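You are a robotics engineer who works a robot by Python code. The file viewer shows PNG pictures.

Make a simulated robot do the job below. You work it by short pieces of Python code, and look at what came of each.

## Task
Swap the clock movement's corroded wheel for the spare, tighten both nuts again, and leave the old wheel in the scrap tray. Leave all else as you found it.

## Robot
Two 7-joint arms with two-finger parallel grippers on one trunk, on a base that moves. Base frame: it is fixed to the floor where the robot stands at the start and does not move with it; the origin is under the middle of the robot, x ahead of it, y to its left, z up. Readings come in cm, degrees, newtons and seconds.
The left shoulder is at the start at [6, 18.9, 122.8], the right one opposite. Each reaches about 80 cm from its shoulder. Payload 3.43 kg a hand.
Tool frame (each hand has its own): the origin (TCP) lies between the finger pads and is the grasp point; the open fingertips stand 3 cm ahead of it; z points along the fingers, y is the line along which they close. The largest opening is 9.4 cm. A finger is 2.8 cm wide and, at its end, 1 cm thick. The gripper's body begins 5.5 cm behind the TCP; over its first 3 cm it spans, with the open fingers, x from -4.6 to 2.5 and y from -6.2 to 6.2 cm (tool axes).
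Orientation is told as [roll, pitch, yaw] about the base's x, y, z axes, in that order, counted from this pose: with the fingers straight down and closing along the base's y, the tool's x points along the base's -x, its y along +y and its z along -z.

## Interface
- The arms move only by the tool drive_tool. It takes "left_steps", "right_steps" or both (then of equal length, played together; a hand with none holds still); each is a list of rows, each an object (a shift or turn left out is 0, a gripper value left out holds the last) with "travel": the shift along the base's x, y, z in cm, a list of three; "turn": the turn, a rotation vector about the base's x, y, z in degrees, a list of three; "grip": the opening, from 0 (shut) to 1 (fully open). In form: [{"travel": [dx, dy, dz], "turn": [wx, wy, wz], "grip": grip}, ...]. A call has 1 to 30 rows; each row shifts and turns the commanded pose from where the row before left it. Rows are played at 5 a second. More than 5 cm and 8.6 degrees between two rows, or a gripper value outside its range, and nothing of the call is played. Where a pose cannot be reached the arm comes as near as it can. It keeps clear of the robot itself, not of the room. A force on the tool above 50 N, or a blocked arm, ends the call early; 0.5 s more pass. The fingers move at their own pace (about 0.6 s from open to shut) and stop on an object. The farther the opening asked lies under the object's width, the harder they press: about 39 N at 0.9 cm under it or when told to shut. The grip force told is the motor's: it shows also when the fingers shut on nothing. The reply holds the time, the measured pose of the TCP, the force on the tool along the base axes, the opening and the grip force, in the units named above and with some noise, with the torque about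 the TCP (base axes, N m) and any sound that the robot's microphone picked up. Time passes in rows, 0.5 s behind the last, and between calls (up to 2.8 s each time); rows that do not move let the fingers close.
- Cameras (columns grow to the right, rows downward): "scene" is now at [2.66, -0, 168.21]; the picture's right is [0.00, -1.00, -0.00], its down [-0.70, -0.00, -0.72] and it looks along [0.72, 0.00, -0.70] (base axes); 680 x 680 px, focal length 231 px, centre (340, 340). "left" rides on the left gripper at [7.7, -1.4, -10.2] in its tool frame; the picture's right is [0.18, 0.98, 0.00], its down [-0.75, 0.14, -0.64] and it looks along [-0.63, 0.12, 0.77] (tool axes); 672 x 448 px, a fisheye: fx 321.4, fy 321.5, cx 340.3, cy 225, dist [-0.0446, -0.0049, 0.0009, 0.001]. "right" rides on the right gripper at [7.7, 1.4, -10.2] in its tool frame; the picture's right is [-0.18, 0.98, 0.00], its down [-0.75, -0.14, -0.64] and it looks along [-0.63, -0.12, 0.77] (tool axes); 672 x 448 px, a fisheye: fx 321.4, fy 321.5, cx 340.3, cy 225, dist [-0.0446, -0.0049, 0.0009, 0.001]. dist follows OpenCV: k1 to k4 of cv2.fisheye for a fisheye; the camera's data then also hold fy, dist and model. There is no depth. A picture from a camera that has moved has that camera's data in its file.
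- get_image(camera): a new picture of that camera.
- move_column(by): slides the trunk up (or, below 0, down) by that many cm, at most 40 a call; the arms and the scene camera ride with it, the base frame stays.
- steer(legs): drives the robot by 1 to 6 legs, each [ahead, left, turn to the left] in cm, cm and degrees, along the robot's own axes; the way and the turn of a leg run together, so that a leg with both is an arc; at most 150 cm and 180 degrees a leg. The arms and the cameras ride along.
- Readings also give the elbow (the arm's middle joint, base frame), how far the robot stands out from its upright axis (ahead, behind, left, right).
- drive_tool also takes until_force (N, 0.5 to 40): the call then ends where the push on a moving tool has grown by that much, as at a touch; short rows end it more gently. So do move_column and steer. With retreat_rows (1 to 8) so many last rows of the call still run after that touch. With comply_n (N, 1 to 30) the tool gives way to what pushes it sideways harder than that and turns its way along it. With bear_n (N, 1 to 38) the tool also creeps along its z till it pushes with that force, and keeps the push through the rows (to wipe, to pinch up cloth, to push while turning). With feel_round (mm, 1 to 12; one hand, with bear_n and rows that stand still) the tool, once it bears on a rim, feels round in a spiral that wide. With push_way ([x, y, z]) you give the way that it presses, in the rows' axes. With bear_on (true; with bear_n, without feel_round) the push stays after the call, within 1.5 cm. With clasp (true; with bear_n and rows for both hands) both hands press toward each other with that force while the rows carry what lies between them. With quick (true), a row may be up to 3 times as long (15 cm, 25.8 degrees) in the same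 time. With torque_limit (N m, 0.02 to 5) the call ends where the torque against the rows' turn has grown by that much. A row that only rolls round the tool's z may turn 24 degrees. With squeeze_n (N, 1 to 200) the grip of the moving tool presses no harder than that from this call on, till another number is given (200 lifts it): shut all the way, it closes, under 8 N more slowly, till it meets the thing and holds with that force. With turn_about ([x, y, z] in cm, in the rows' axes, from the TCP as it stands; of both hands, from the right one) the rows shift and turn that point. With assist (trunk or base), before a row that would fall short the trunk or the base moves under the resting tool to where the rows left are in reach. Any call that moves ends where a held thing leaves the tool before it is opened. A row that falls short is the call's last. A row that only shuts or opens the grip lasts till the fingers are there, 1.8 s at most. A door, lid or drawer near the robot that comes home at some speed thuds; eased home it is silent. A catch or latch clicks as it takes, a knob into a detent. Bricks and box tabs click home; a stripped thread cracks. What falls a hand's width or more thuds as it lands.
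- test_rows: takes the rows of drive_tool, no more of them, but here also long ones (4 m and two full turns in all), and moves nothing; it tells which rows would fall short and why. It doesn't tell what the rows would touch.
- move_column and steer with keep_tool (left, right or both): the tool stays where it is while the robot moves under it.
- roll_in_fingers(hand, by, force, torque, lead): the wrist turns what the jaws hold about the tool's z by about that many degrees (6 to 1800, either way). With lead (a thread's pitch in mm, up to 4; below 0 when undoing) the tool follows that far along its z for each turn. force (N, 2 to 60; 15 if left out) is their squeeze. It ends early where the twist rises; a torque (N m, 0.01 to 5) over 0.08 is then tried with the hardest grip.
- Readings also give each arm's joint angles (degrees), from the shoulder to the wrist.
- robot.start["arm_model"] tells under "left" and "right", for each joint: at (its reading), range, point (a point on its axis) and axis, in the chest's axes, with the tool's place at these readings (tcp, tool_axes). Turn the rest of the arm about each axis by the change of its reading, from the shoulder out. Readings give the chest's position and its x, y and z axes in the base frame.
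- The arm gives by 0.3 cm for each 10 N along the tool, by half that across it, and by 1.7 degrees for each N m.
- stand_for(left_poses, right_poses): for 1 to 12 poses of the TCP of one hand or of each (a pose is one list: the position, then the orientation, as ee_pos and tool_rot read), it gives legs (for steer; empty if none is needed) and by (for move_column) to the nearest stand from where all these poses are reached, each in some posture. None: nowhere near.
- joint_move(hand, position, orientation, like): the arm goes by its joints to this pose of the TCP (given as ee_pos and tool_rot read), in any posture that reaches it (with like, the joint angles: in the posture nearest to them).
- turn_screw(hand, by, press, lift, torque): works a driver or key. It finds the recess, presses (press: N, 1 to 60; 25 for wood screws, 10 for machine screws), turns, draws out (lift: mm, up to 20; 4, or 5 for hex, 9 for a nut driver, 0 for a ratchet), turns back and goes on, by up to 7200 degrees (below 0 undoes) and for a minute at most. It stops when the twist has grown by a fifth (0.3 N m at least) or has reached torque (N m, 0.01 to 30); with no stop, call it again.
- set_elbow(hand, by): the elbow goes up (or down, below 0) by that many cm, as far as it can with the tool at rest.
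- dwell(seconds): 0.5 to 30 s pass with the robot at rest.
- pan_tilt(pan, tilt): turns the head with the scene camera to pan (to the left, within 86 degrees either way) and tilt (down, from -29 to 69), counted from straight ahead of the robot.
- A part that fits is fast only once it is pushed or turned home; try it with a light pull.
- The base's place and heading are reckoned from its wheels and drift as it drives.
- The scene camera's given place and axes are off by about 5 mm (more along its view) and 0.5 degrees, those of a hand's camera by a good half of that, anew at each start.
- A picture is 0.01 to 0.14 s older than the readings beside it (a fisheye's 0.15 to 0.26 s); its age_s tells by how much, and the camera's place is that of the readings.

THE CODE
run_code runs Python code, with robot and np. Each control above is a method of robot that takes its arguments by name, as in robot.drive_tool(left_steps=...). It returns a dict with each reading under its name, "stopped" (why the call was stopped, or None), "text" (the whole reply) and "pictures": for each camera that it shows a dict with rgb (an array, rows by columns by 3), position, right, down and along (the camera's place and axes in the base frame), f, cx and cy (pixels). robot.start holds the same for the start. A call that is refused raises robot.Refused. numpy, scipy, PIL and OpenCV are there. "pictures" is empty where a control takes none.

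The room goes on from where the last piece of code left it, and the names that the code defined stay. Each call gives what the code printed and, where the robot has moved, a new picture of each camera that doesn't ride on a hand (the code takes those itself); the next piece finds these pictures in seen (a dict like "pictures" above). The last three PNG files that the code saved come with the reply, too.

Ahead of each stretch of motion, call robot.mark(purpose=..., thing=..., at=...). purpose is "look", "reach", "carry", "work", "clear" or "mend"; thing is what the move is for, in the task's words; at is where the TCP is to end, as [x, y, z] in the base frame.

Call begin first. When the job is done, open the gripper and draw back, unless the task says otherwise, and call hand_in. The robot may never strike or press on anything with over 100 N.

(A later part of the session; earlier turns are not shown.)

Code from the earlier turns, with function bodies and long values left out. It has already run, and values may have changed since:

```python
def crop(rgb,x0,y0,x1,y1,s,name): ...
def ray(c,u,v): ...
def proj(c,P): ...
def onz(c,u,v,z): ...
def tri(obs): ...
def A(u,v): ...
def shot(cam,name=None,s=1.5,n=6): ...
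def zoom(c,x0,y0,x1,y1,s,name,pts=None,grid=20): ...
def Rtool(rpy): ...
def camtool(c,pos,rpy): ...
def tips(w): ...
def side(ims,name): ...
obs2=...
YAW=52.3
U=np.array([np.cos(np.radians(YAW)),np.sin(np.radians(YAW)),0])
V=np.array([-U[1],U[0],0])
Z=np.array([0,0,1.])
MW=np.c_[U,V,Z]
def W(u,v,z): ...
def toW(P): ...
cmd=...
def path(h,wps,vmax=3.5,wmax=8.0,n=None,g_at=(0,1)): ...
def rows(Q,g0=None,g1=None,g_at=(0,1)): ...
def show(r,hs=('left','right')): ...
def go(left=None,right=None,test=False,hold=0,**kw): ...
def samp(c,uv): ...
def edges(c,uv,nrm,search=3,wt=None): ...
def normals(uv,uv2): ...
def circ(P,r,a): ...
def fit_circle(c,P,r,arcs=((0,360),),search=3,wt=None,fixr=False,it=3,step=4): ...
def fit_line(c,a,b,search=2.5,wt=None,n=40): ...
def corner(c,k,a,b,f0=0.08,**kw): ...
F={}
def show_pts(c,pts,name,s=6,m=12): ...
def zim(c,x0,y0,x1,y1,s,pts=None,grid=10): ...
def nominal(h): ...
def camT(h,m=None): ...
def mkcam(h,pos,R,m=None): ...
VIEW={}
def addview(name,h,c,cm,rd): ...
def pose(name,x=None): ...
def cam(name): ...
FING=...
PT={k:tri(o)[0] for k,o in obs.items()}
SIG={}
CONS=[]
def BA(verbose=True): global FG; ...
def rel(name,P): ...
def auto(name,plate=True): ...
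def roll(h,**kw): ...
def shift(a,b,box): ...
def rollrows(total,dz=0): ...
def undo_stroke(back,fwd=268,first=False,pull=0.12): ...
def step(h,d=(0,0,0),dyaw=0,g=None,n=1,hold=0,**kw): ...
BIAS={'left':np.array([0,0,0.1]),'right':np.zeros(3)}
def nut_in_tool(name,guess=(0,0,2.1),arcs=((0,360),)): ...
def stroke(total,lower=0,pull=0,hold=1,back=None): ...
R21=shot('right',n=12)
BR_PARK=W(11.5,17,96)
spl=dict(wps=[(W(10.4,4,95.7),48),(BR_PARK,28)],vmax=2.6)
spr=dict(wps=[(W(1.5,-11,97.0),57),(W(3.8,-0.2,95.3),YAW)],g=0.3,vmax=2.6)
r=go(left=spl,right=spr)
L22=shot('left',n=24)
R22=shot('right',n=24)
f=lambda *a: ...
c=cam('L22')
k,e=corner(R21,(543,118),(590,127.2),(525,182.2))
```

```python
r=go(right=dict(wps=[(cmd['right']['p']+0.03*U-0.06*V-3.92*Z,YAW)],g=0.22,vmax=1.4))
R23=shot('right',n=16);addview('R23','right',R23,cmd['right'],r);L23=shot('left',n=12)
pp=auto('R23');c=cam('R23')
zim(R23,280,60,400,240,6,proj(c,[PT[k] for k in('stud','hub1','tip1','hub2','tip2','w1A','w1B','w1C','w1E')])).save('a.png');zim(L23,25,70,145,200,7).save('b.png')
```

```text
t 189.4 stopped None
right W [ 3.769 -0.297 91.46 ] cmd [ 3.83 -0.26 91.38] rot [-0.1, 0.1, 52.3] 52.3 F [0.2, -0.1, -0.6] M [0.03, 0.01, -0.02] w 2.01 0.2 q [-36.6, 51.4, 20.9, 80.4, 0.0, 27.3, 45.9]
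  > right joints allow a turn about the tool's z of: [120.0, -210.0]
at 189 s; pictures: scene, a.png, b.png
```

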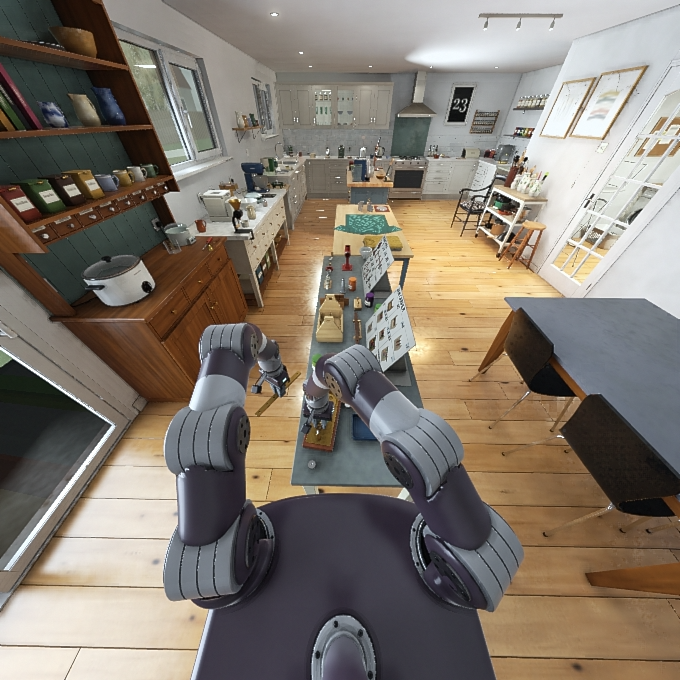

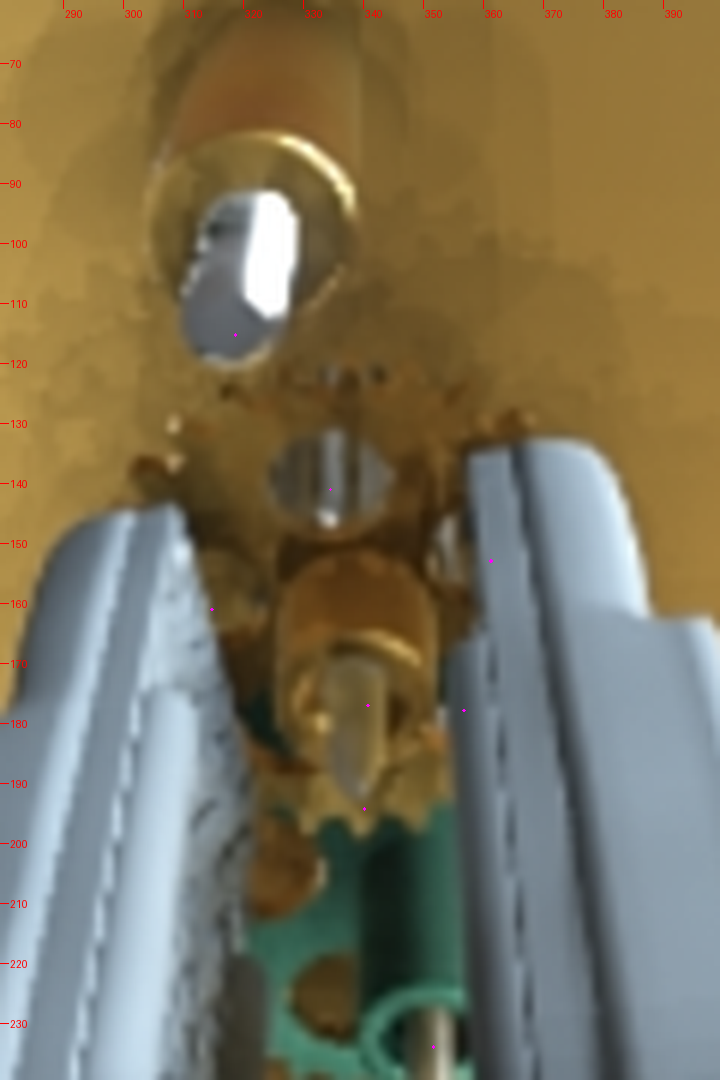

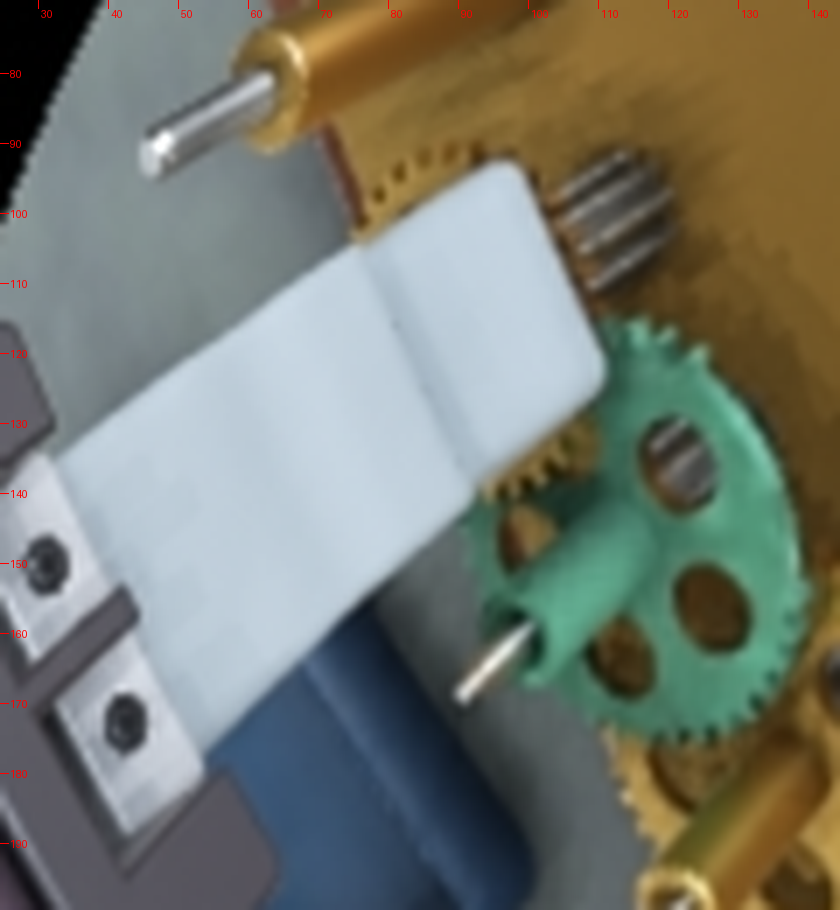

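```python
F['R23'].update(stud=f(317.5,113.0),tip1=f(338.4,192.8),w1A=f(334.3,139.5),hub1=f(338.4,176.3))
SIG[('R23','hub1')]=0.8
FING.append(('right',2.03,1,-1,309,143.7));FING.append(('right',2.03,1,1,357.3,135.2))
BA()
def in_tool(name,P):
    p_,R_=pose(name);return R_.T@(np.array(P)-p_)
print(rel('R23',PT['hub1']),rel('R23',PT['tip1']))
```

```text
left fing [[0.0, -0.0], [-0.2, -0.0], [0.1, 0.2], [-0.1, -0.5], [-0.3, 0.2], [0.6, 0.3], [-0.2, -0.2]]
right fing [[0.2, 0.0], [0.1, -0.5], [-0.3, -0.2], [-0.5, -0.2], [-0.1, -0.0], [0.5, 1.4], [0.1, -0.2], [-0.0, -0.0]]
L1 x [ 0.02 -0.01 -0.02] [ 0.04  0.01 -0.1 ] {}
R1 x [ 0.03 -0.03 -0.01] [ 0.02 -0.07 -0.03] {}
L2 x [-0.03 -0.03 -0.05] [ 0.    0.06 -0.06] {}
L3 x [-0.03  0.03 -0.08] [-0.02 -0.01  0.03] {}
L4 x [-0.04  0.02 -0.  ] [-0.01  0.02  0.07] {}
L12 x [-0.05 -0.12  0.01] [-0.08 -0.01 -0.01] {}
L22 x [-0.03  0.05  0.05] [0.01 0.05 0.05] {'hub1': [-0.6, 0.2], 'hub2': [-0.3, -0.7], 'tip3': [-0.1, 0.6], 'w1A': [0.4, -0.7], 'w1B': [0.0, 0.5]}
R22 x [0.01 0.08 0.06] [0.03 0.02 0.03] {'hub2': [0.2, 0.7], 'tip3': [0.1, -0.5]}
R21 x [ 0.06 -0.03 -0.02] [ 0.01 -0.04 -0.11] {'stud': [0.4, -0.7], 'hub1': [-0.7, 0.1], 'tip1': [-0.1, 0.5], 'w1A': [0.3, 0.6], 'w1E': [0.2, -0.5]}
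R23 x [0.05 0.04 0.05] [-0.    0.02  0.03] {'w1A': [-0.5, 0.0], 'hub1': [0.8, -0.7]}
cost 37.629968036127345 mount {'left': array([-0.168, -0.125,  0.155,  0.013,  0.257,  0.158]), 'right': array([-0.456, -0.009,  0.119, -0.136, -0.296,  0.019])} [1.344 0.079 2.99 ]
{'plateR': [-1.66, -4.67, 84.75], 'plateL': [-1.65, 4.33, 84.74], 'plateFL': [21.94, 4.27, 84.74], 'plateFR': [21.94, -4.73, 84.74], 'o_nutN': [0.18, -0.14, 91.78], 'o_pin1': [3.86, -0.19, 90.45], 'o_pin2': [7.15, -0.2, 90.45], 'o_pin3': [10.85, -0.2, 90.45], 'o_plateR': [-1.64, -4.65, 84.76], 'o_plateL': [-1.64, 4.37, 84.76], 'stud': [0.11, -0.22, 91.49], 'hub1': [3.82, -0.19, 89.52], 'tip1': [3.85, -0.22, 90.79], 'hub2': [7.16, -0.24, 89.54], 'tip2': [7.14, -0.23, 90.78], 'hub3': [10.74, -0.19, 89.65], 'tip3': [10.85, -0.26, 90.77], 'w1A': [2.64, -0.21, 88.26], 'w1B': [3.46, 0.86, 88.26], 'w1C': [4.76, 0.44, 88.28], 'w1E': [3.49, -1.34, 88.23], 'gA': [6.67, -1.69, 87.46], 'sp1top': [-0.31, -31.33, 84.97], 'sp1foot': [-0.37, -31.26, 83.42]}
[-0.056  0.038 -1.907] [-0.024  0.006 -0.638]
at 189 s; pictures: none, as the robot has not moved
```

```python
r=robot.drive_tool(right_steps=[{'grip':0.03},{},{},{}]);cmd['right']['g']=0.03;show(r,('right',));print(np.array(r['right_mean force'])@MW)
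R24=shot('right',n=12);addview('R24','right',R24,cmd['right'],r)
W1_HOME=cmd['right']['p'].copy()
assert np.abs(r['right_mean force']).max()<4
robot.mark(purpose='carry',thing='overlapping wheel',at=list(W(6.5,-30.5,90)))
r=step('right',(0,0,6.8),n=14,hold=2,until_force=4)
R25=shot('right',n=16);addview('R25','right',R25,cmd['right'],r);L25=shot('left',n=16)
side([zim(R24,280,80,400,240,5),zim(R25,280,40,400,240,5)],'a.png');zim(L25,5,60,165,220,6).save('b.png')
```

```text
t 190.5 stopped None
right W [ 3.783 -0.299 91.46 ] cmd [ 3.83 -0.26 91.38] rot [-0.1, 0.2, 52.3] 52.3 F [0.2, 0.9, 0.0] M [0.01, 0.03, -0.03] w 1.12 33.2 q [-36.6, 51.5, 20.9, 80.3, 0.0, 27.5, 45.9]
  > right joints allow a turn about the tool's z of: [120.0, -210.0]
[ 0.128 -0.002  0.08 ]
t 193.9 stopped None
right W [ 3.937 -0.205 98.55 ] cmd [ 3.83 -0.26 98.18] rot [0.0, 0.2, 52.3] 52.3 F [-1.1, 0.4, -1.3] M [-0.01, 0.04, 0.03] w 1.12 33.5 q [-36.7, 42.0, 19.0, 85.1, 0.0, 33.9, 46.0]
  > right joints allow a turn about the tool's z of: [120.0, -210.0]
  F_W [-0.481 -0.195 -0.33 ] M_W [0.026 0.032 0.03 ]
at 194 s; pictures: scene, a.png, b.png
```

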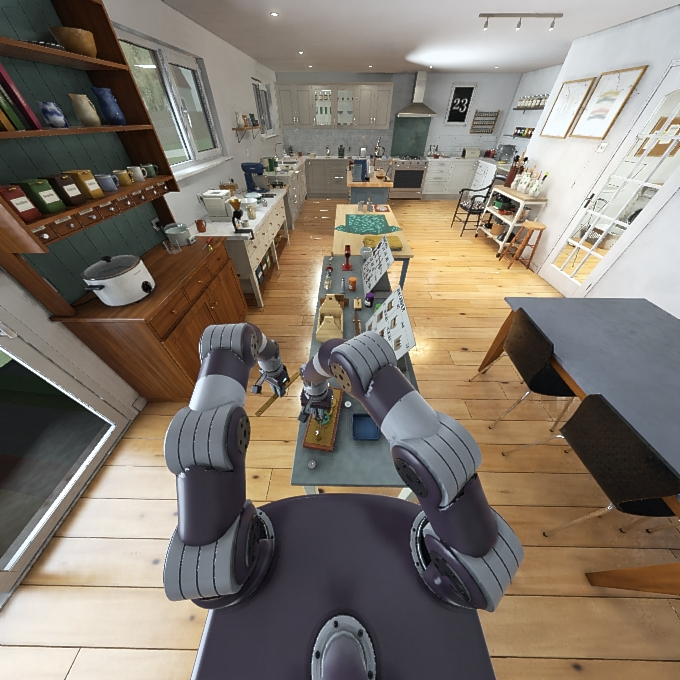

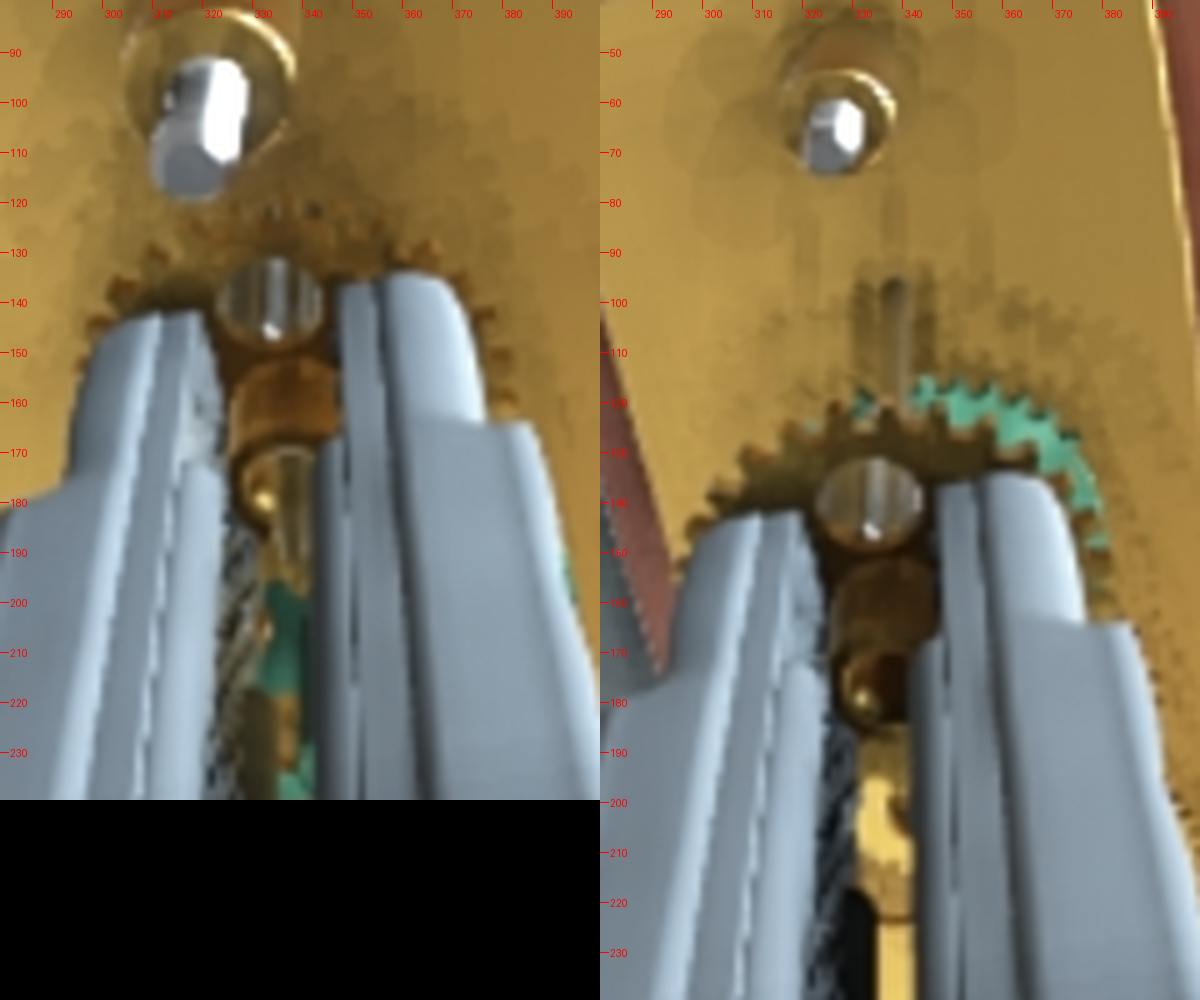

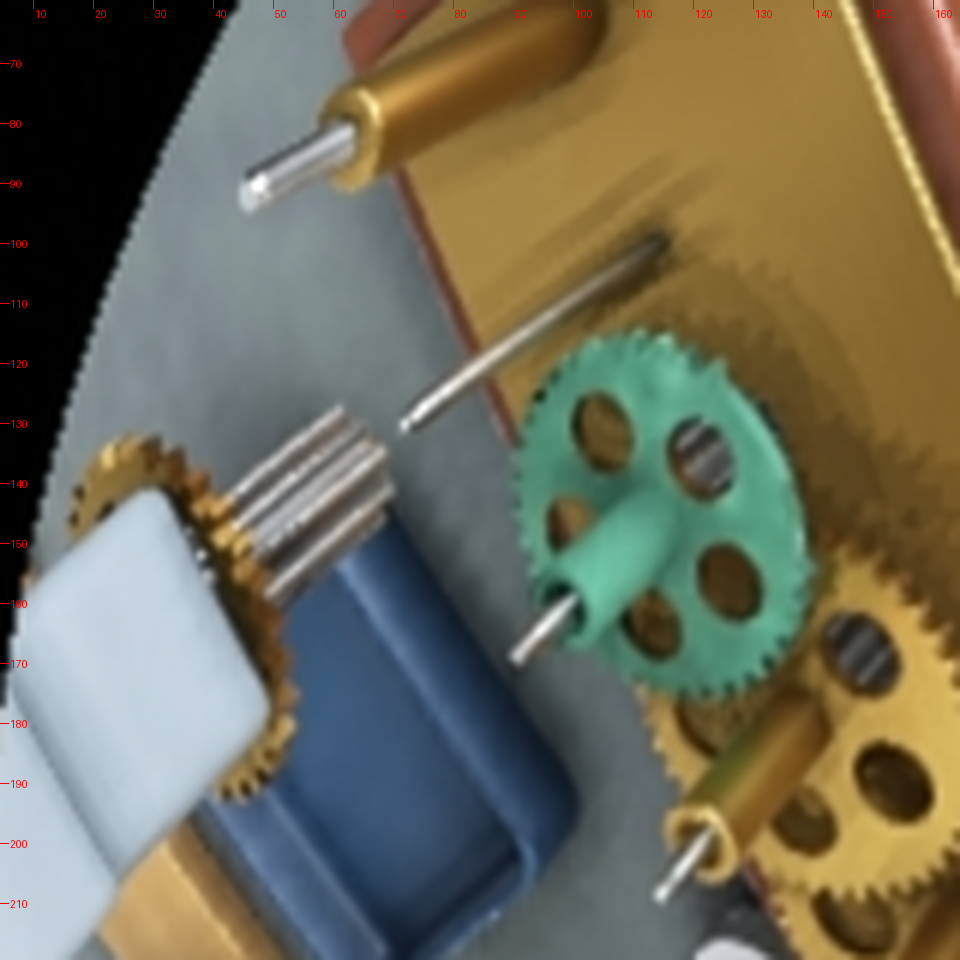

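```python
F['R22'].update(sp1foot=f(54.2,157.5),sp1top=f(45.2,166.6),sp2foot=f(83.3,202.8),sp2top=f(75.3,213.3),spare=f(99,272.7))
F['L1'].update(spare=f(62.7,188.8));F['L22'].update(spare=f(27.8,254.8));F['R1'].update(sp2foot=f(250.3,188.3),spare=f(263.5,275.8));SIG[('R1','spare')]=1.5
PT['sp2foot']=W(6.5,-30.4,83.45);PT['sp2top']=W(6.5,-30.4,85);PT['spare']=W(13.4,-29.7,87.8)
for k in('sp2foot','sp2top','spare'):SIG[k]=0.6
CONS.append(lambda P:np.r_[(P['sp2top']-P['sp2foot'])[:2],(P['sp1top']-P['sp1foot'])[:2],P['sp1top'][2]-P['sp2top'][2],P['sp1foot'][2]-P['sp2foot'][2]]/0.02)
auto('R25');F['R25'].update(stud=f(325.4,70.2));auto('R24')
BA()
tgt=PT['sp2top']+9.7*Z
print(toW(tgt))
sp=dict(wps=[(W(4.6,-10,98.4),YAW),(W(6.1,-26,97.3),YAW),(tgt,YAW)],vmax=3.5)
go(right=sp,test=True)
r=go(right=sp)
R26=shot('right','r.png',n=16);addview('R26','right',R26,cmd['right'],r)
c=cam('R26');zim(R26,290,60,390,160,9,proj(c,[PT[k] for k in('sp2foot','sp2top','sp1top')])).save('a.png')
```

```text
left fing [[-0.0, -0.0], [-0.2, 0.0], [0.1, 0.2], [-0.1, -0.5], [-0.3, 0.2], [0.7, 0.3], [-0.2, -0.1]]
right fing [[0.2, -0.0], [0.1, -0.6], [-0.3, -0.1], [-0.5, -0.2], [-0.1, 0.0], [0.4, 1.4], [0.1, -0.2], [-0.1, -0.0]]
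L1 x [ 0.02 -0.04 -0.03] [ 0.07  0.01 -0.1 ] {'spare': [0.0, -0.5]}
R1 x [ 0.03 -0.04 -0.01] [ 0.02 -0.04 -0.03] {'o_plateL': [0.3, 0.5]}
L2 x [-0.03 -0.04 -0.06] [ 0.    0.06 -0.06] {}
L3 x [-0.03  0.03 -0.09] [-0.03 -0.01  0.03] {}
L4 x [-0.04  0.01 -0.02] [-0.01  0.02  0.06] {}
L12 x [-0.06 -0.12  0.  ] [-0.07  0.01 -0.  ] {}
L22 x [-0.03  0.03  0.05] [0.04 0.06 0.03] {'hub1': [-0.6, 0.2], 'hub2': [-0.3, -0.7], 'tip3': [-0.1, 0.7], 'w1A': [0.4, -0.7], 'w1B': [0.0, 0.5]}
R22 x [0.   0.1  0.04] [-0.04 -0.01  0.05] {'hub2': [0.2, 0.7], 'tip3': [0.1, -0.6], 'spare': [-0.0, 0.7]}
R21 x [ 0.05 -0.04 -0.02] [ 0.01 -0.04 -0.1 ] {'stud': [0.5, -0.7], 'hub1': [-0.7, 0.1], 'tip1': [-0.1, 0.5], 'w1A': [0.3, 0.6], 'w1E': [0.2, -0.5]}
R23 x [0.04 0.03 0.02] [-0.02  0.01  0.04] {'hub1': [0.8, -0.7]}
R24 x [0.02 0.02 0.06] [0.   0.01 0.01] {}
R25 x [0.03 0.04 0.05] [ 0.05  0.01 -0.02] {}
cost 42.208069823060825 mount {'left': array([-0.181, -0.147,  0.156, -0.065,  0.308,  0.142]), 'right': array([-0.452,  0.012,  0.109, -0.057, -0.29 ,  0.019])} [1.344 0.08  2.99 ]
{'plateR': [-1.67, -4.68, 84.72], 'plateL': [-1.66, 4.32, 84.7], 'plateFL': [21.93, 4.27, 84.71], 'plateFR': [21.94, -4.74, 84.7], 'o_nutN': [0.17, -0.15, 91.77], 'o_pin1': [3.85, -0.2, 90.42], 'o_pin2': [7.14, -0.2, 90.43], 'o_pin3': [10.84, -0.2, 90.42], 'o_plateR': [-1.64, -4.65, 84.73], 'o_plateL': [-1.64, 4.38, 84.73], 'stud': [0.1, -0.21, 91.46], 'hub1': [3.81, -0.19, 89.49], 'tip1': [3.85, -0.22, 90.76], 'hub2': [7.16, -0.24, 89.51], 'tip2': [7.13, -0.22, 90.75], 'hub3': [10.73, -0.19, 89.63], 'tip3': [10.84, -0.26, 90.75], 'w1A': [2.63, -0.21, 88.22], 'w1B': [3.45, 0.86, 88.23], 'w1C': [4.75, 0.44, 88.25], 'w1E': [3.49, -1.35, 88.2], 'gA': [6.67, -1.69, 87.43], 'sp1top': [-0.27, -31.4, 84.89], 'sp1foot': [-0.27, -31.41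, 83.11], 'sp2foot': [6.47, -30.49, 83.11], 'sp2top': [6.47, -30.5, 84.9], 'spare': [13.23, -29.56, 87.81]}
[  6.473 -30.495  94.596]
10 every row is in reach
t 196.9 stopped None
right W [  6.57  -30.576  94.72 ] cmd [  6.473 -30.495  94.596] rot [0.0, 0.2, 52.3] 52.3 F [0.5, -0.3, -0.6] M [-0.02, 0.0, -0.02] w 1.12 32.8 q [6.6, 30.8, 31.7, 104.3, -0.4, 13.2, 3.1]
  > right joints allow a turn about the tool's z of: [170.0, -170.0]
at 197 s; pictures: scene, r.png, a.png
```

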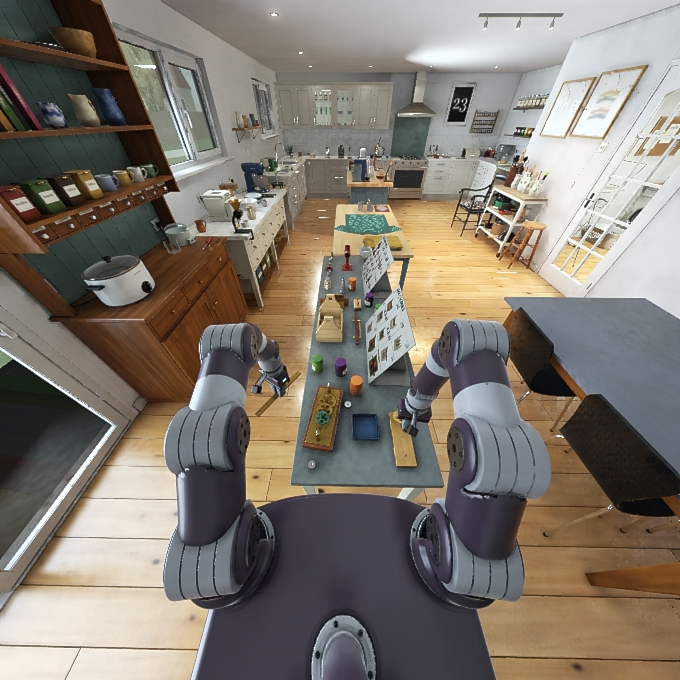

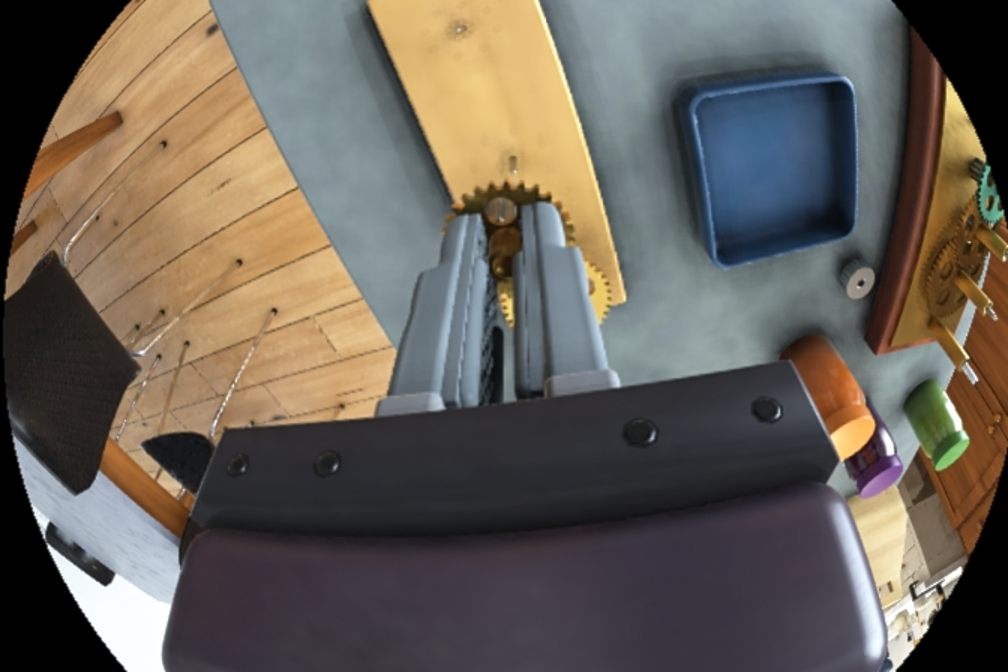

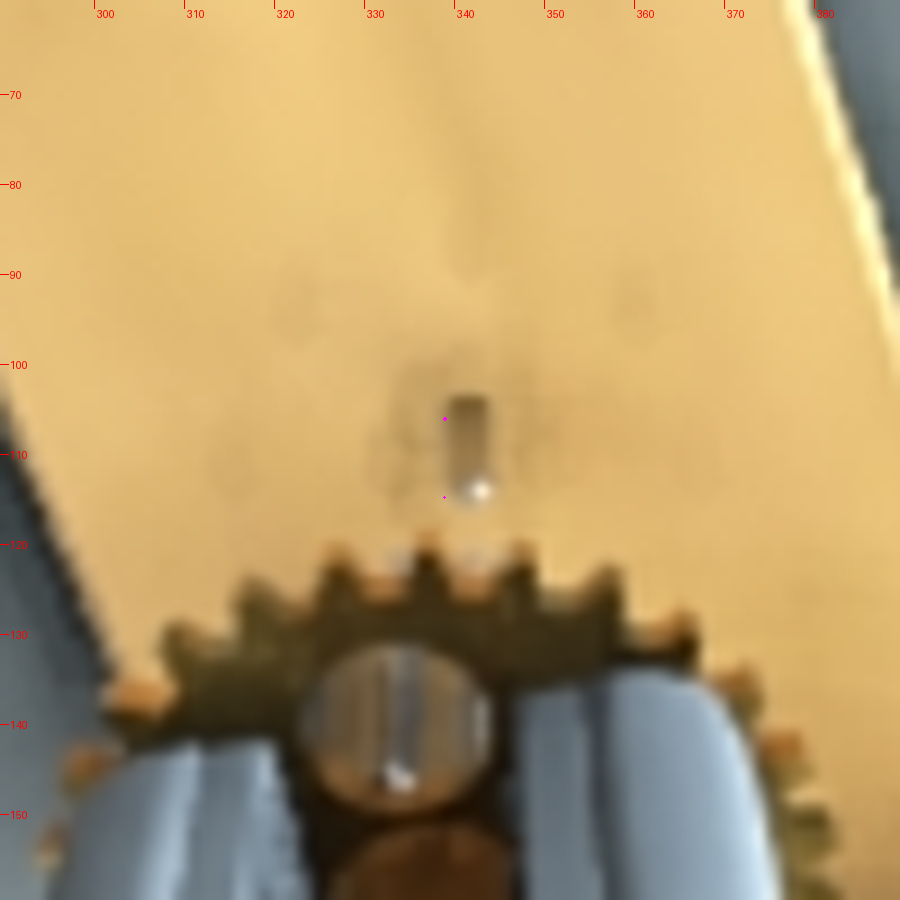

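```python
side([zim(R26,290,5,325,40,12),zim(R25,320,85,355,130,12)],'a.png')
F['R26'].update(sp2foot=f(341.5,105.5),sp2top=f(341.8,114.5),sp1foot=f(305.9,19.5))
F['R25'].update(foot1=f(338.5,97.6));PT['foot1']=W(3.85,-0.22,84.72);SIG['foot1']=0.5
CONS.append(lambda P:np.r_[(P['foot1']-P['tip1'])[:2],P['foot1'][2]-P['plateR'][2]]/0.02)
BA()
print('sp2',rel('R26',PT['sp2top']),in_tool('R26',PT['sp2top']),'pin1 when held',in_tool('R24',PT['tip1']),in_tool('R24',PT['foot1']),in_tool('R25',PT['tip1']))
```

```text
left fing [[-0.0, -0.0], [-0.2, 0.0], [0.1, 0.2], [-0.1, -0.5], [-0.3, 0.2], [0.7, 0.3], [-0.2, -0.1]]
right fing [[0.2, -0.0], [0.1, -0.6], [-0.3, -0.1], [-0.5, -0.2], [-0.1, 0.0], [0.5, 1.4], [0.1, -0.2], [-0.1, -0.0]]
L1 x [ 0.03 -0.03 -0.03] [ 0.07  0.02 -0.09] {'spare': [0.1, -0.5]}
R1 x [ 0.05 -0.02 -0.02] [ 0.03 -0.04  0.  ] {'o_plateL': [0.2, 0.5], 'sp2foot': [0.7, -0.3]}
L2 x [-0.03 -0.03 -0.06] [ 0.    0.06 -0.06] {}
L3 x [-0.04  0.03 -0.09] [-0.03 -0.01  0.03] {}
L4 x [-0.04  0.02 -0.02] [-0.01  0.02  0.07] {}
L12 x [-0.07 -0.11  0.01] [-0.07  0.02  0.  ] {}
L22 x [-0.04  0.03  0.06] [0.04 0.06 0.02] {'hub1': [-0.6, 0.2], 'hub2': [-0.3, -0.7], 'tip3': [-0.1, 0.7], 'w1A': [0.4, -0.7], 'w1B': [0.0, 0.5]}
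R22 x [0.01 0.09 0.04] [-0.03 -0.01  0.05] {'hub2': [0.2, 0.7], 'tip3': [0.1, -0.5], 'sp2top': [0.4, -0.7], 'spare': [-0.1, 0.8]}
R21 x [ 0.07 -0.04 -0.02] [ 0.   -0.05 -0.09] {'stud': [0.4, -0.7], 'hub1': [-0.7, 0.1], 'tip1': [-0.1, 0.5], 'w1A': [0.3, 0.6], 'w1E': [0.2, -0.5]}
R23 x [0.04 0.03 0.02] [-0.02  0.01  0.04] {'hub1': [0.9, -0.7]}
R24 x [0.02 0.02 0.06] [0.   0.01 0.01] {}
R25 x [0.04 0.04 0.05] [ 0.06  0.01 -0.01] {}
R26 x [-0.04 -0.04  0.01] [-0.01  0.02 -0.06] {'sp1foot': [0.4, -0.5]}
cost 45.37997915956139 mount {'left': array([-0.189, -0.15 ,  0.156, -0.072,  0.333,  0.125]), 'right': array([-0.463,  0.001,  0.108, -0.09 , -0.25 ,  0.004])} [1.343 0.079 2.99 ]
{'plateR': [-1.67, -4.68, 84.73], 'plateL': [-1.66, 4.32, 84.71], 'plateFL': [21.92, 4.27, 84.71], 'plateFR': [21.93, -4.73, 84.71], 'o_nutN': [0.17, -0.14, 91.77], 'o_pin1': [3.85, -0.19, 90.42], 'o_pin2': [7.13, -0.19, 90.43], 'o_pin3': [10.83, -0.19, 90.42], 'o_plateR': [-1.64, -4.64, 84.74], 'o_plateL': [-1.65, 4.38, 84.73], 'stud': [0.1, -0.21, 91.47], 'hub1': [3.81, -0.19, 89.5], 'tip1': [3.84, -0.22, 90.77], 'hub2': [7.16, -0.24, 89.51], 'tip2': [7.13, -0.22, 90.75], 'hub3': [10.73, -0.19, 89.63], 'tip3': [10.84, -0.25, 90.75], 'w1A': [2.63, -0.21, 88.23], 'w1B': [3.45, 0.86, 88.24], 'w1C': [4.75, 0.44, 88.25], 'w1E': [3.49, -1.34, 88.21], 'gA': [6.67, -1.69, 87.44], 'sp1top': [-0.25, -31.39, 84.89], 'sp1foot': [-0.25, -31.4, 83.12], 'sp2foot': [6.44, -30.37, 83.12], 'sp2top': [6.44, -30.37, 84.9], 'spare': [13.23, -29.53, 87.8], 'foot1': [3.84, -0.22, 84.73]}
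sp2 [ 0.009  0.168 -9.712] [-0.012  0.171  9.712] pin1 when held [0.008 0.024 0.668] [0.009 0.021 6.71 ] [ 0.024 -0.007  7.459]
at 197 s; pictures: a.png
```

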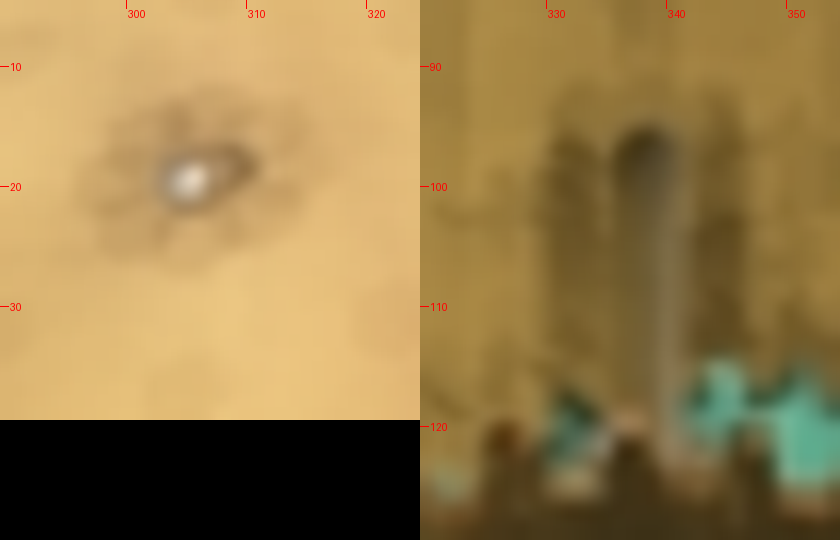

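```python
F['R26'].update(sp1foot=f(308.6,18.5),sp1top=f(305,19.6));BA(False)
off=rel('R26',PT['sp2top']);print(off)
def insert(h,corr,free,depth,until=3,dstep=0.3):
    """sideways correction within the first free cm of the way down, then straight on"""
    c=MW@np.array([corr[0],corr[1],0.]);rs=[]
    nf=max(2,int(np.ceil(free/0.5)))
    for i in range(nf): rs.append({'travel':[float(x) for x in (c/(nf-1) if i<nf-1 else 0*c)-free/nf*Z]})
    n=int(np.ceil((depth-free)/dstep))
    rs+=[{'travel':[0,0,-(depth-free)/n]}]*n
    z0=cmd[h]['p'][2];r=robot.drive_tool(**{h+'_steps':rs},until_force=until)
    cmd[h]['p']=cmd[h]['p']+c
    cmd[h]['p'][2]=z0-depth if r['stopped'] is None else r[h+'_ee_pos'][2]-BIAS[h][2]
    show(r,(h,));print('  went down',z0-cmd[h]['p'][2],'F_W',np.array(r[h+'_ft_force'])@MW);return r
BIAS['right']=np.array([0,0,0.12])
r=insert('right',(off[0]+0.01,off[1]-0.015),2.4,5.0)
R27=shot('right','r.png',n=12);addview('R27','right',R27,cmd['right'],r)
```

```text
[ 0.002  0.175 -9.675]
t 200.1 stopped None
right W [  6.385 -30.403  89.79 ] cmd [  6.485 -30.335  89.596] rot [0.0, 0.2, 52.3] 52.3 F [-0.3, -0.2, 0.6] M [-0.02, 0.01, 0.02] w 1.12 34.1 q [6.4, 39.1, 34.2, 98.9, -0.7, 7.9, 3.6]
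  > right joints allow a turn about the tool's z of: [170.0, -170.0]
  went down 5.0 F_W [-0.342  0.115  0.6  ]
at 200 s; pictures: scene, r.png
```

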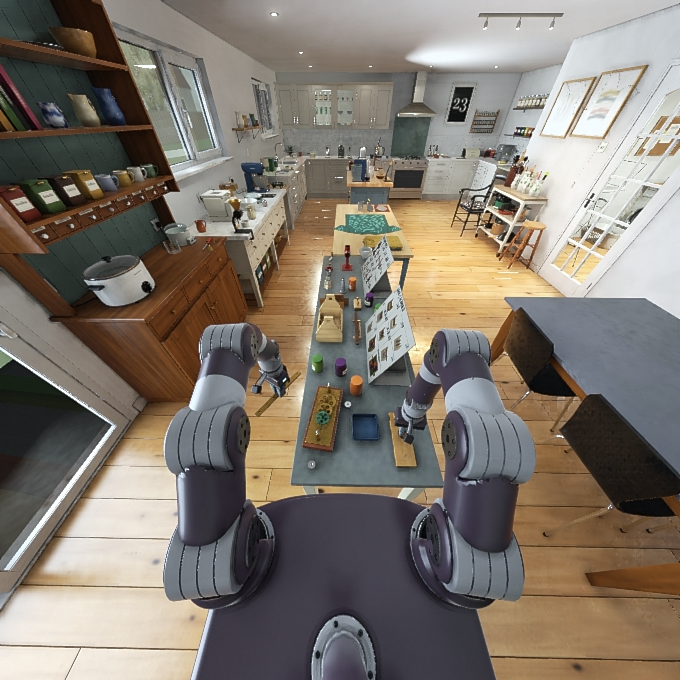

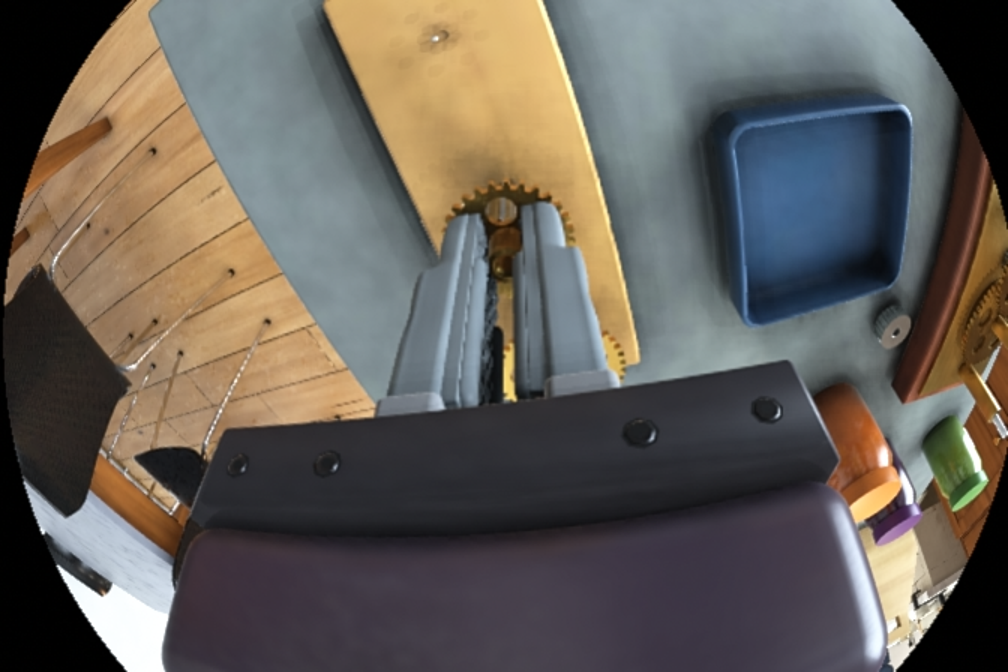

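```python
print(shift(R26,R27,(325,130,350,185)))
r=step('right',(0,0,-0.4),n=3,until_force=2)
R28=shot('right',n=12);print(shift(R27,R28,(325,130,350,185)))
```

```text
(array([0.028, 0.01 ]), 0.964103253703812)
t 201.1 stopped stopped in row 2 (right hand): the force on the tool changed by as much as was asked; the commanded pose now lies on the row's line, as far along as the tool got
right W [  6.387 -30.389  89.79 ] cmd [  6.485 -30.335  89.596] rot [0.0, 0.2, 52.3] 52.3 F [1.0, 0.2, -0.8] M [0.0, 0.02, -0.03] w 1.12 33.3 q [6.4, 39.1, 34.2, 98.9, -0.5, 8.0, 3.4]
  > right joints allow a turn about the tool's z of: [170.0, -170.0]
  > stopped in row 2 (right hand): the force on the tool changed by as much as was asked; the commanded pose now lies on the row's line, as far along as the tool got
  F_W [ 0.77  -0.669 -0.8  ] M_W [ 0.016  0.012 -0.03 ]
(array([ 0.015, -0.008]), 0.9983265933893859)
at 201 s; pictures: scene
```

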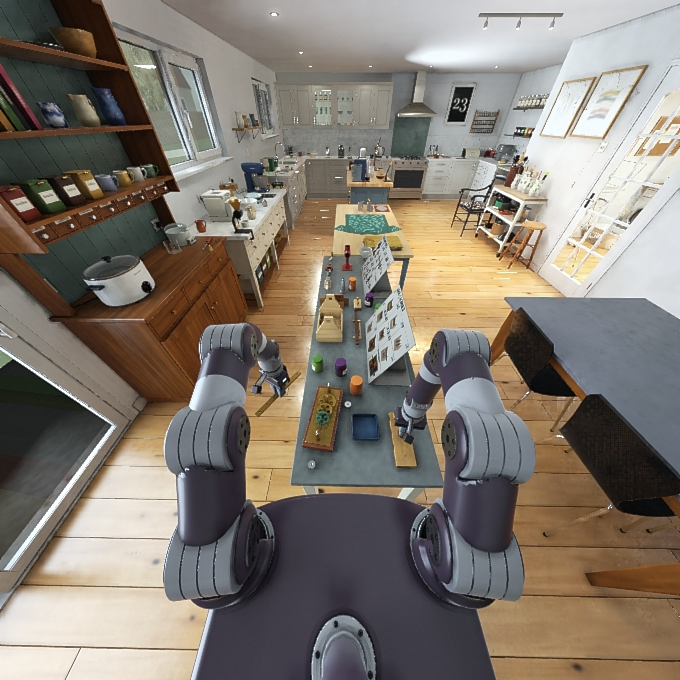

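```python
W1_PARK=cmd['right']['p'].copy()
robot.mark(purpose='clear',thing='overlapping wheel',at=list(W1_PARK+3*Z))
r=step('right',g=0.24)
R29=shot('right',n=12);addview('R29','right',R29,cmd['right'],r)
G_HOME=W1_HOME+3.29*U-0.62*Z
robot.mark(purpose='reach',thing='corroded wheel',at=list(G_HOME))
sp=dict(wps=[(W1_PARK+3.2*Z,YAW),(W(6.7,-24,95.6),YAW),(W(7.1,-6,96.0),YAW),(G_HOME+4.4*Z,YAW),(G_HOME,YAW)],vmax=3.2)
Q=path('right',sp['wps'],3.2);print(np.round([toW(q[:3]) for q in Q],2))
```

```text
t 201.6 stopped None
right W [  6.389 -30.375  89.81 ] cmd [  6.485 -30.335  89.596] rot [0.0, 0.2, 52.3] 52.3 F [-0.3, -0.1, -0.2] M [0.0, 0.01, 0.06] w 2.3 0.1 q [6.3, 39.1, 34.1, 98.9, -0.7, 8.0, 3.6]
  > right joints allow a turn about the tool's z of: [170.0, -170.0]
  F_W [ 0.158  0.286 -0.41 ] M_W [0.008 0.006 0.06 ]
[[  6.48 -30.34  89.6 ]
 [  6.48 -30.34  90.77]
 [  6.49 -30.32  92.94]
 [  6.57 -28.08  94.64]
 [  6.69 -24.4   95.57]
 [  6.78 -21.36  95.72]
 [  6.86 -18.24  95.83]
 [  6.94 -15.07  95.91]
 [  7.01 -11.87  95.96]
 [  7.06  -8.68  95.99]
 [  7.1   -5.5   95.99]
 [  7.12  -1.58  95.65]
 [  7.12  -0.26  94.69]
 [  7.12  -0.26  92.11]
 [  7.12  -0.26  90.76]]
at 202 s; pictures: scene
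```

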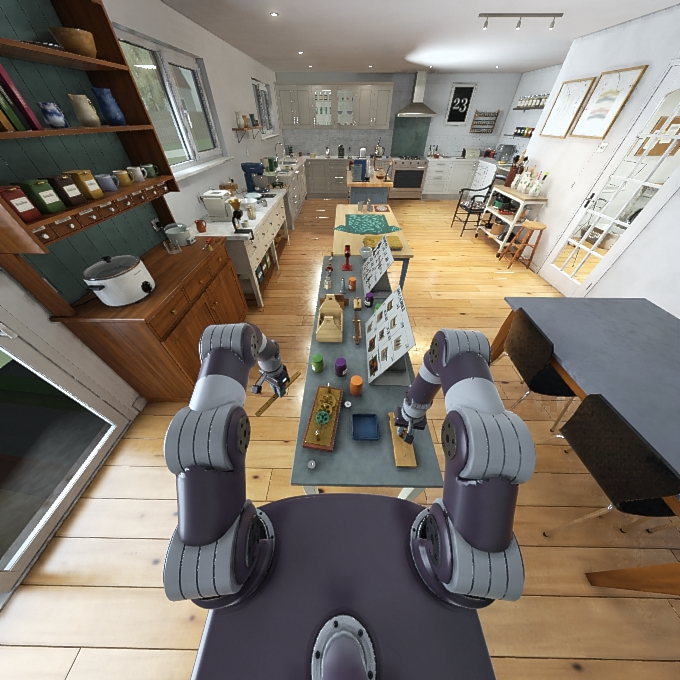

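```python
r=go(right=dict(wps=[(W1_PARK+3.2*Z,YAW),(W(6.7,-24,95.4),YAW),(W(7.1,-6,95.6),YAW),(G_HOME+4.0*Z,YAW)],vmax=3.2))
R30=shot('right','r.png',n=16);addview('R30','right',R30,cmd['right'],r);L30=shot('left',n=8)
c=cam('R30');zim(R30,270,5,410,230,5,proj(c,[PT[k] for k in('stud','tip1','foot1','hub2','tip2','hub3','tip3','gA')])).save('a.png')
```

```text
t 205.0 stopped None
right W [ 7.022 -0.336 94.95 ] cmd [ 7.12 -0.26 94.76] rot [-0.1, 0.2, 52.3] 52.3 F [0.3, 0.4, 0.2] M [0.01, -0.03, 0.0] w 2.3 0.0 q [-33.8, 49.6, 19.5, 76.2, 0.0, 34.9, 43.0]
  > right joints allow a turn about the tool's z of: [130.0, -210.0]
at 205 s; pictures: scene, r.png, a.png
```

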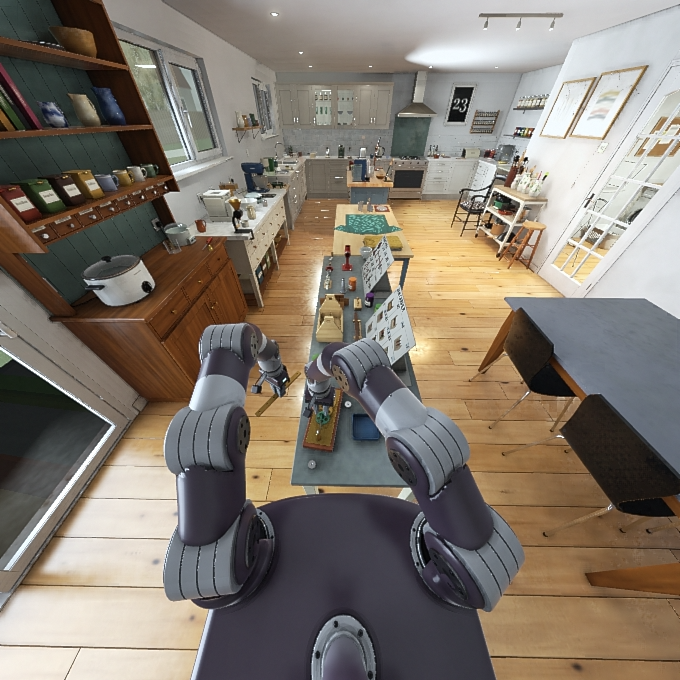

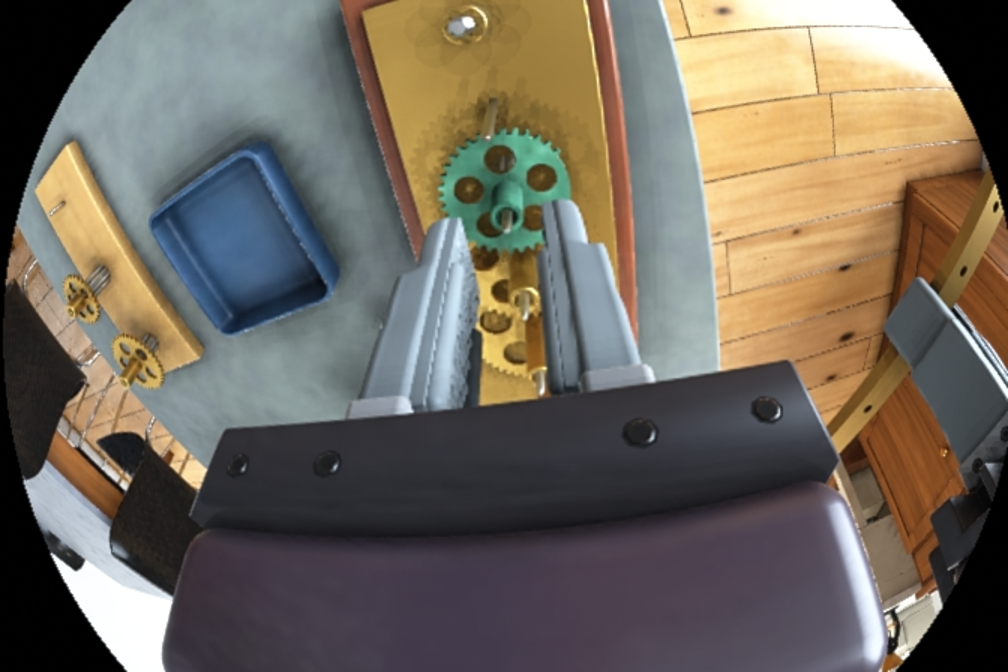

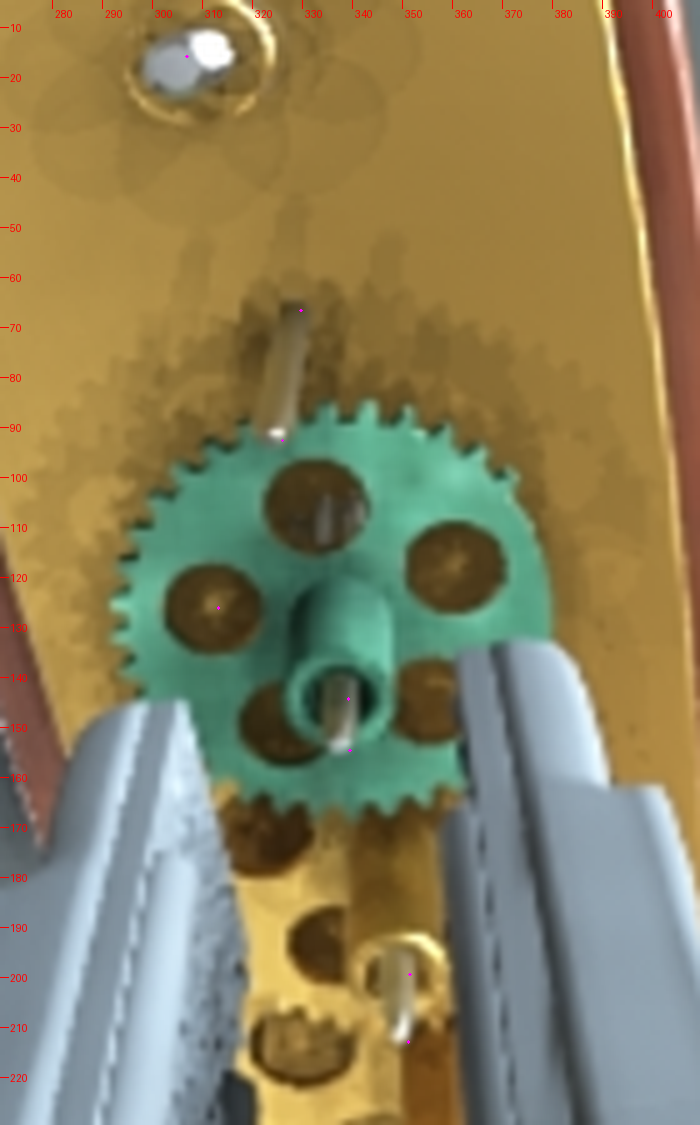

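```python
F['R30'].update(stud=f(303.8,17.6),tip1=f(324.3,93),foot1=f(328,66.8),hub2=f(337.3,144.2),tip2=f(337.3,154.5),hub3=f(349.5,199),tip3=f(349.4,212.7),gA=f(312,126.2))
BA(False);off=rel('R30',PT['tip2']);print(off,VIEW['R30']['x'][:3]@MW)
r=go(right=dict(wps=[(cmd['right']['p']+off[0]*U+0.4*off[1]*V-4.0*Z,YAW)],g=0.22,vmax=1.4))
R31=shot('right',n=16);addview('R31','right',R31,cmd['right'],r)
c=cam('R31');zim(R31,270,15,410,230,5,proj(c,[PT[k] for k in('stud','tip1','foot1','hub2','tip2','gA')])).save('a.png')
```

```text
[ 0.022 -0.068 -4.07 ] [-0.023  0.094  0.065]
t 206.2 stopped None
right W [ 7.199 -0.402 90.92 ] cmd [ 7.142 -0.287 90.76 ] rot [0.0, 0.2, 52.3] 52.3 F [0.1, 0.1, 0.7] M [0.0, -0.04, -0.03] w 2.12 0.1 q [-33.6, 55.1, 20.4, 72.9, 0.3, 31.5, 42.6]
  > right joints allow a turn about the tool's z of: [130.0, -210.0]
at 206 s; pictures: scene, a.png
```

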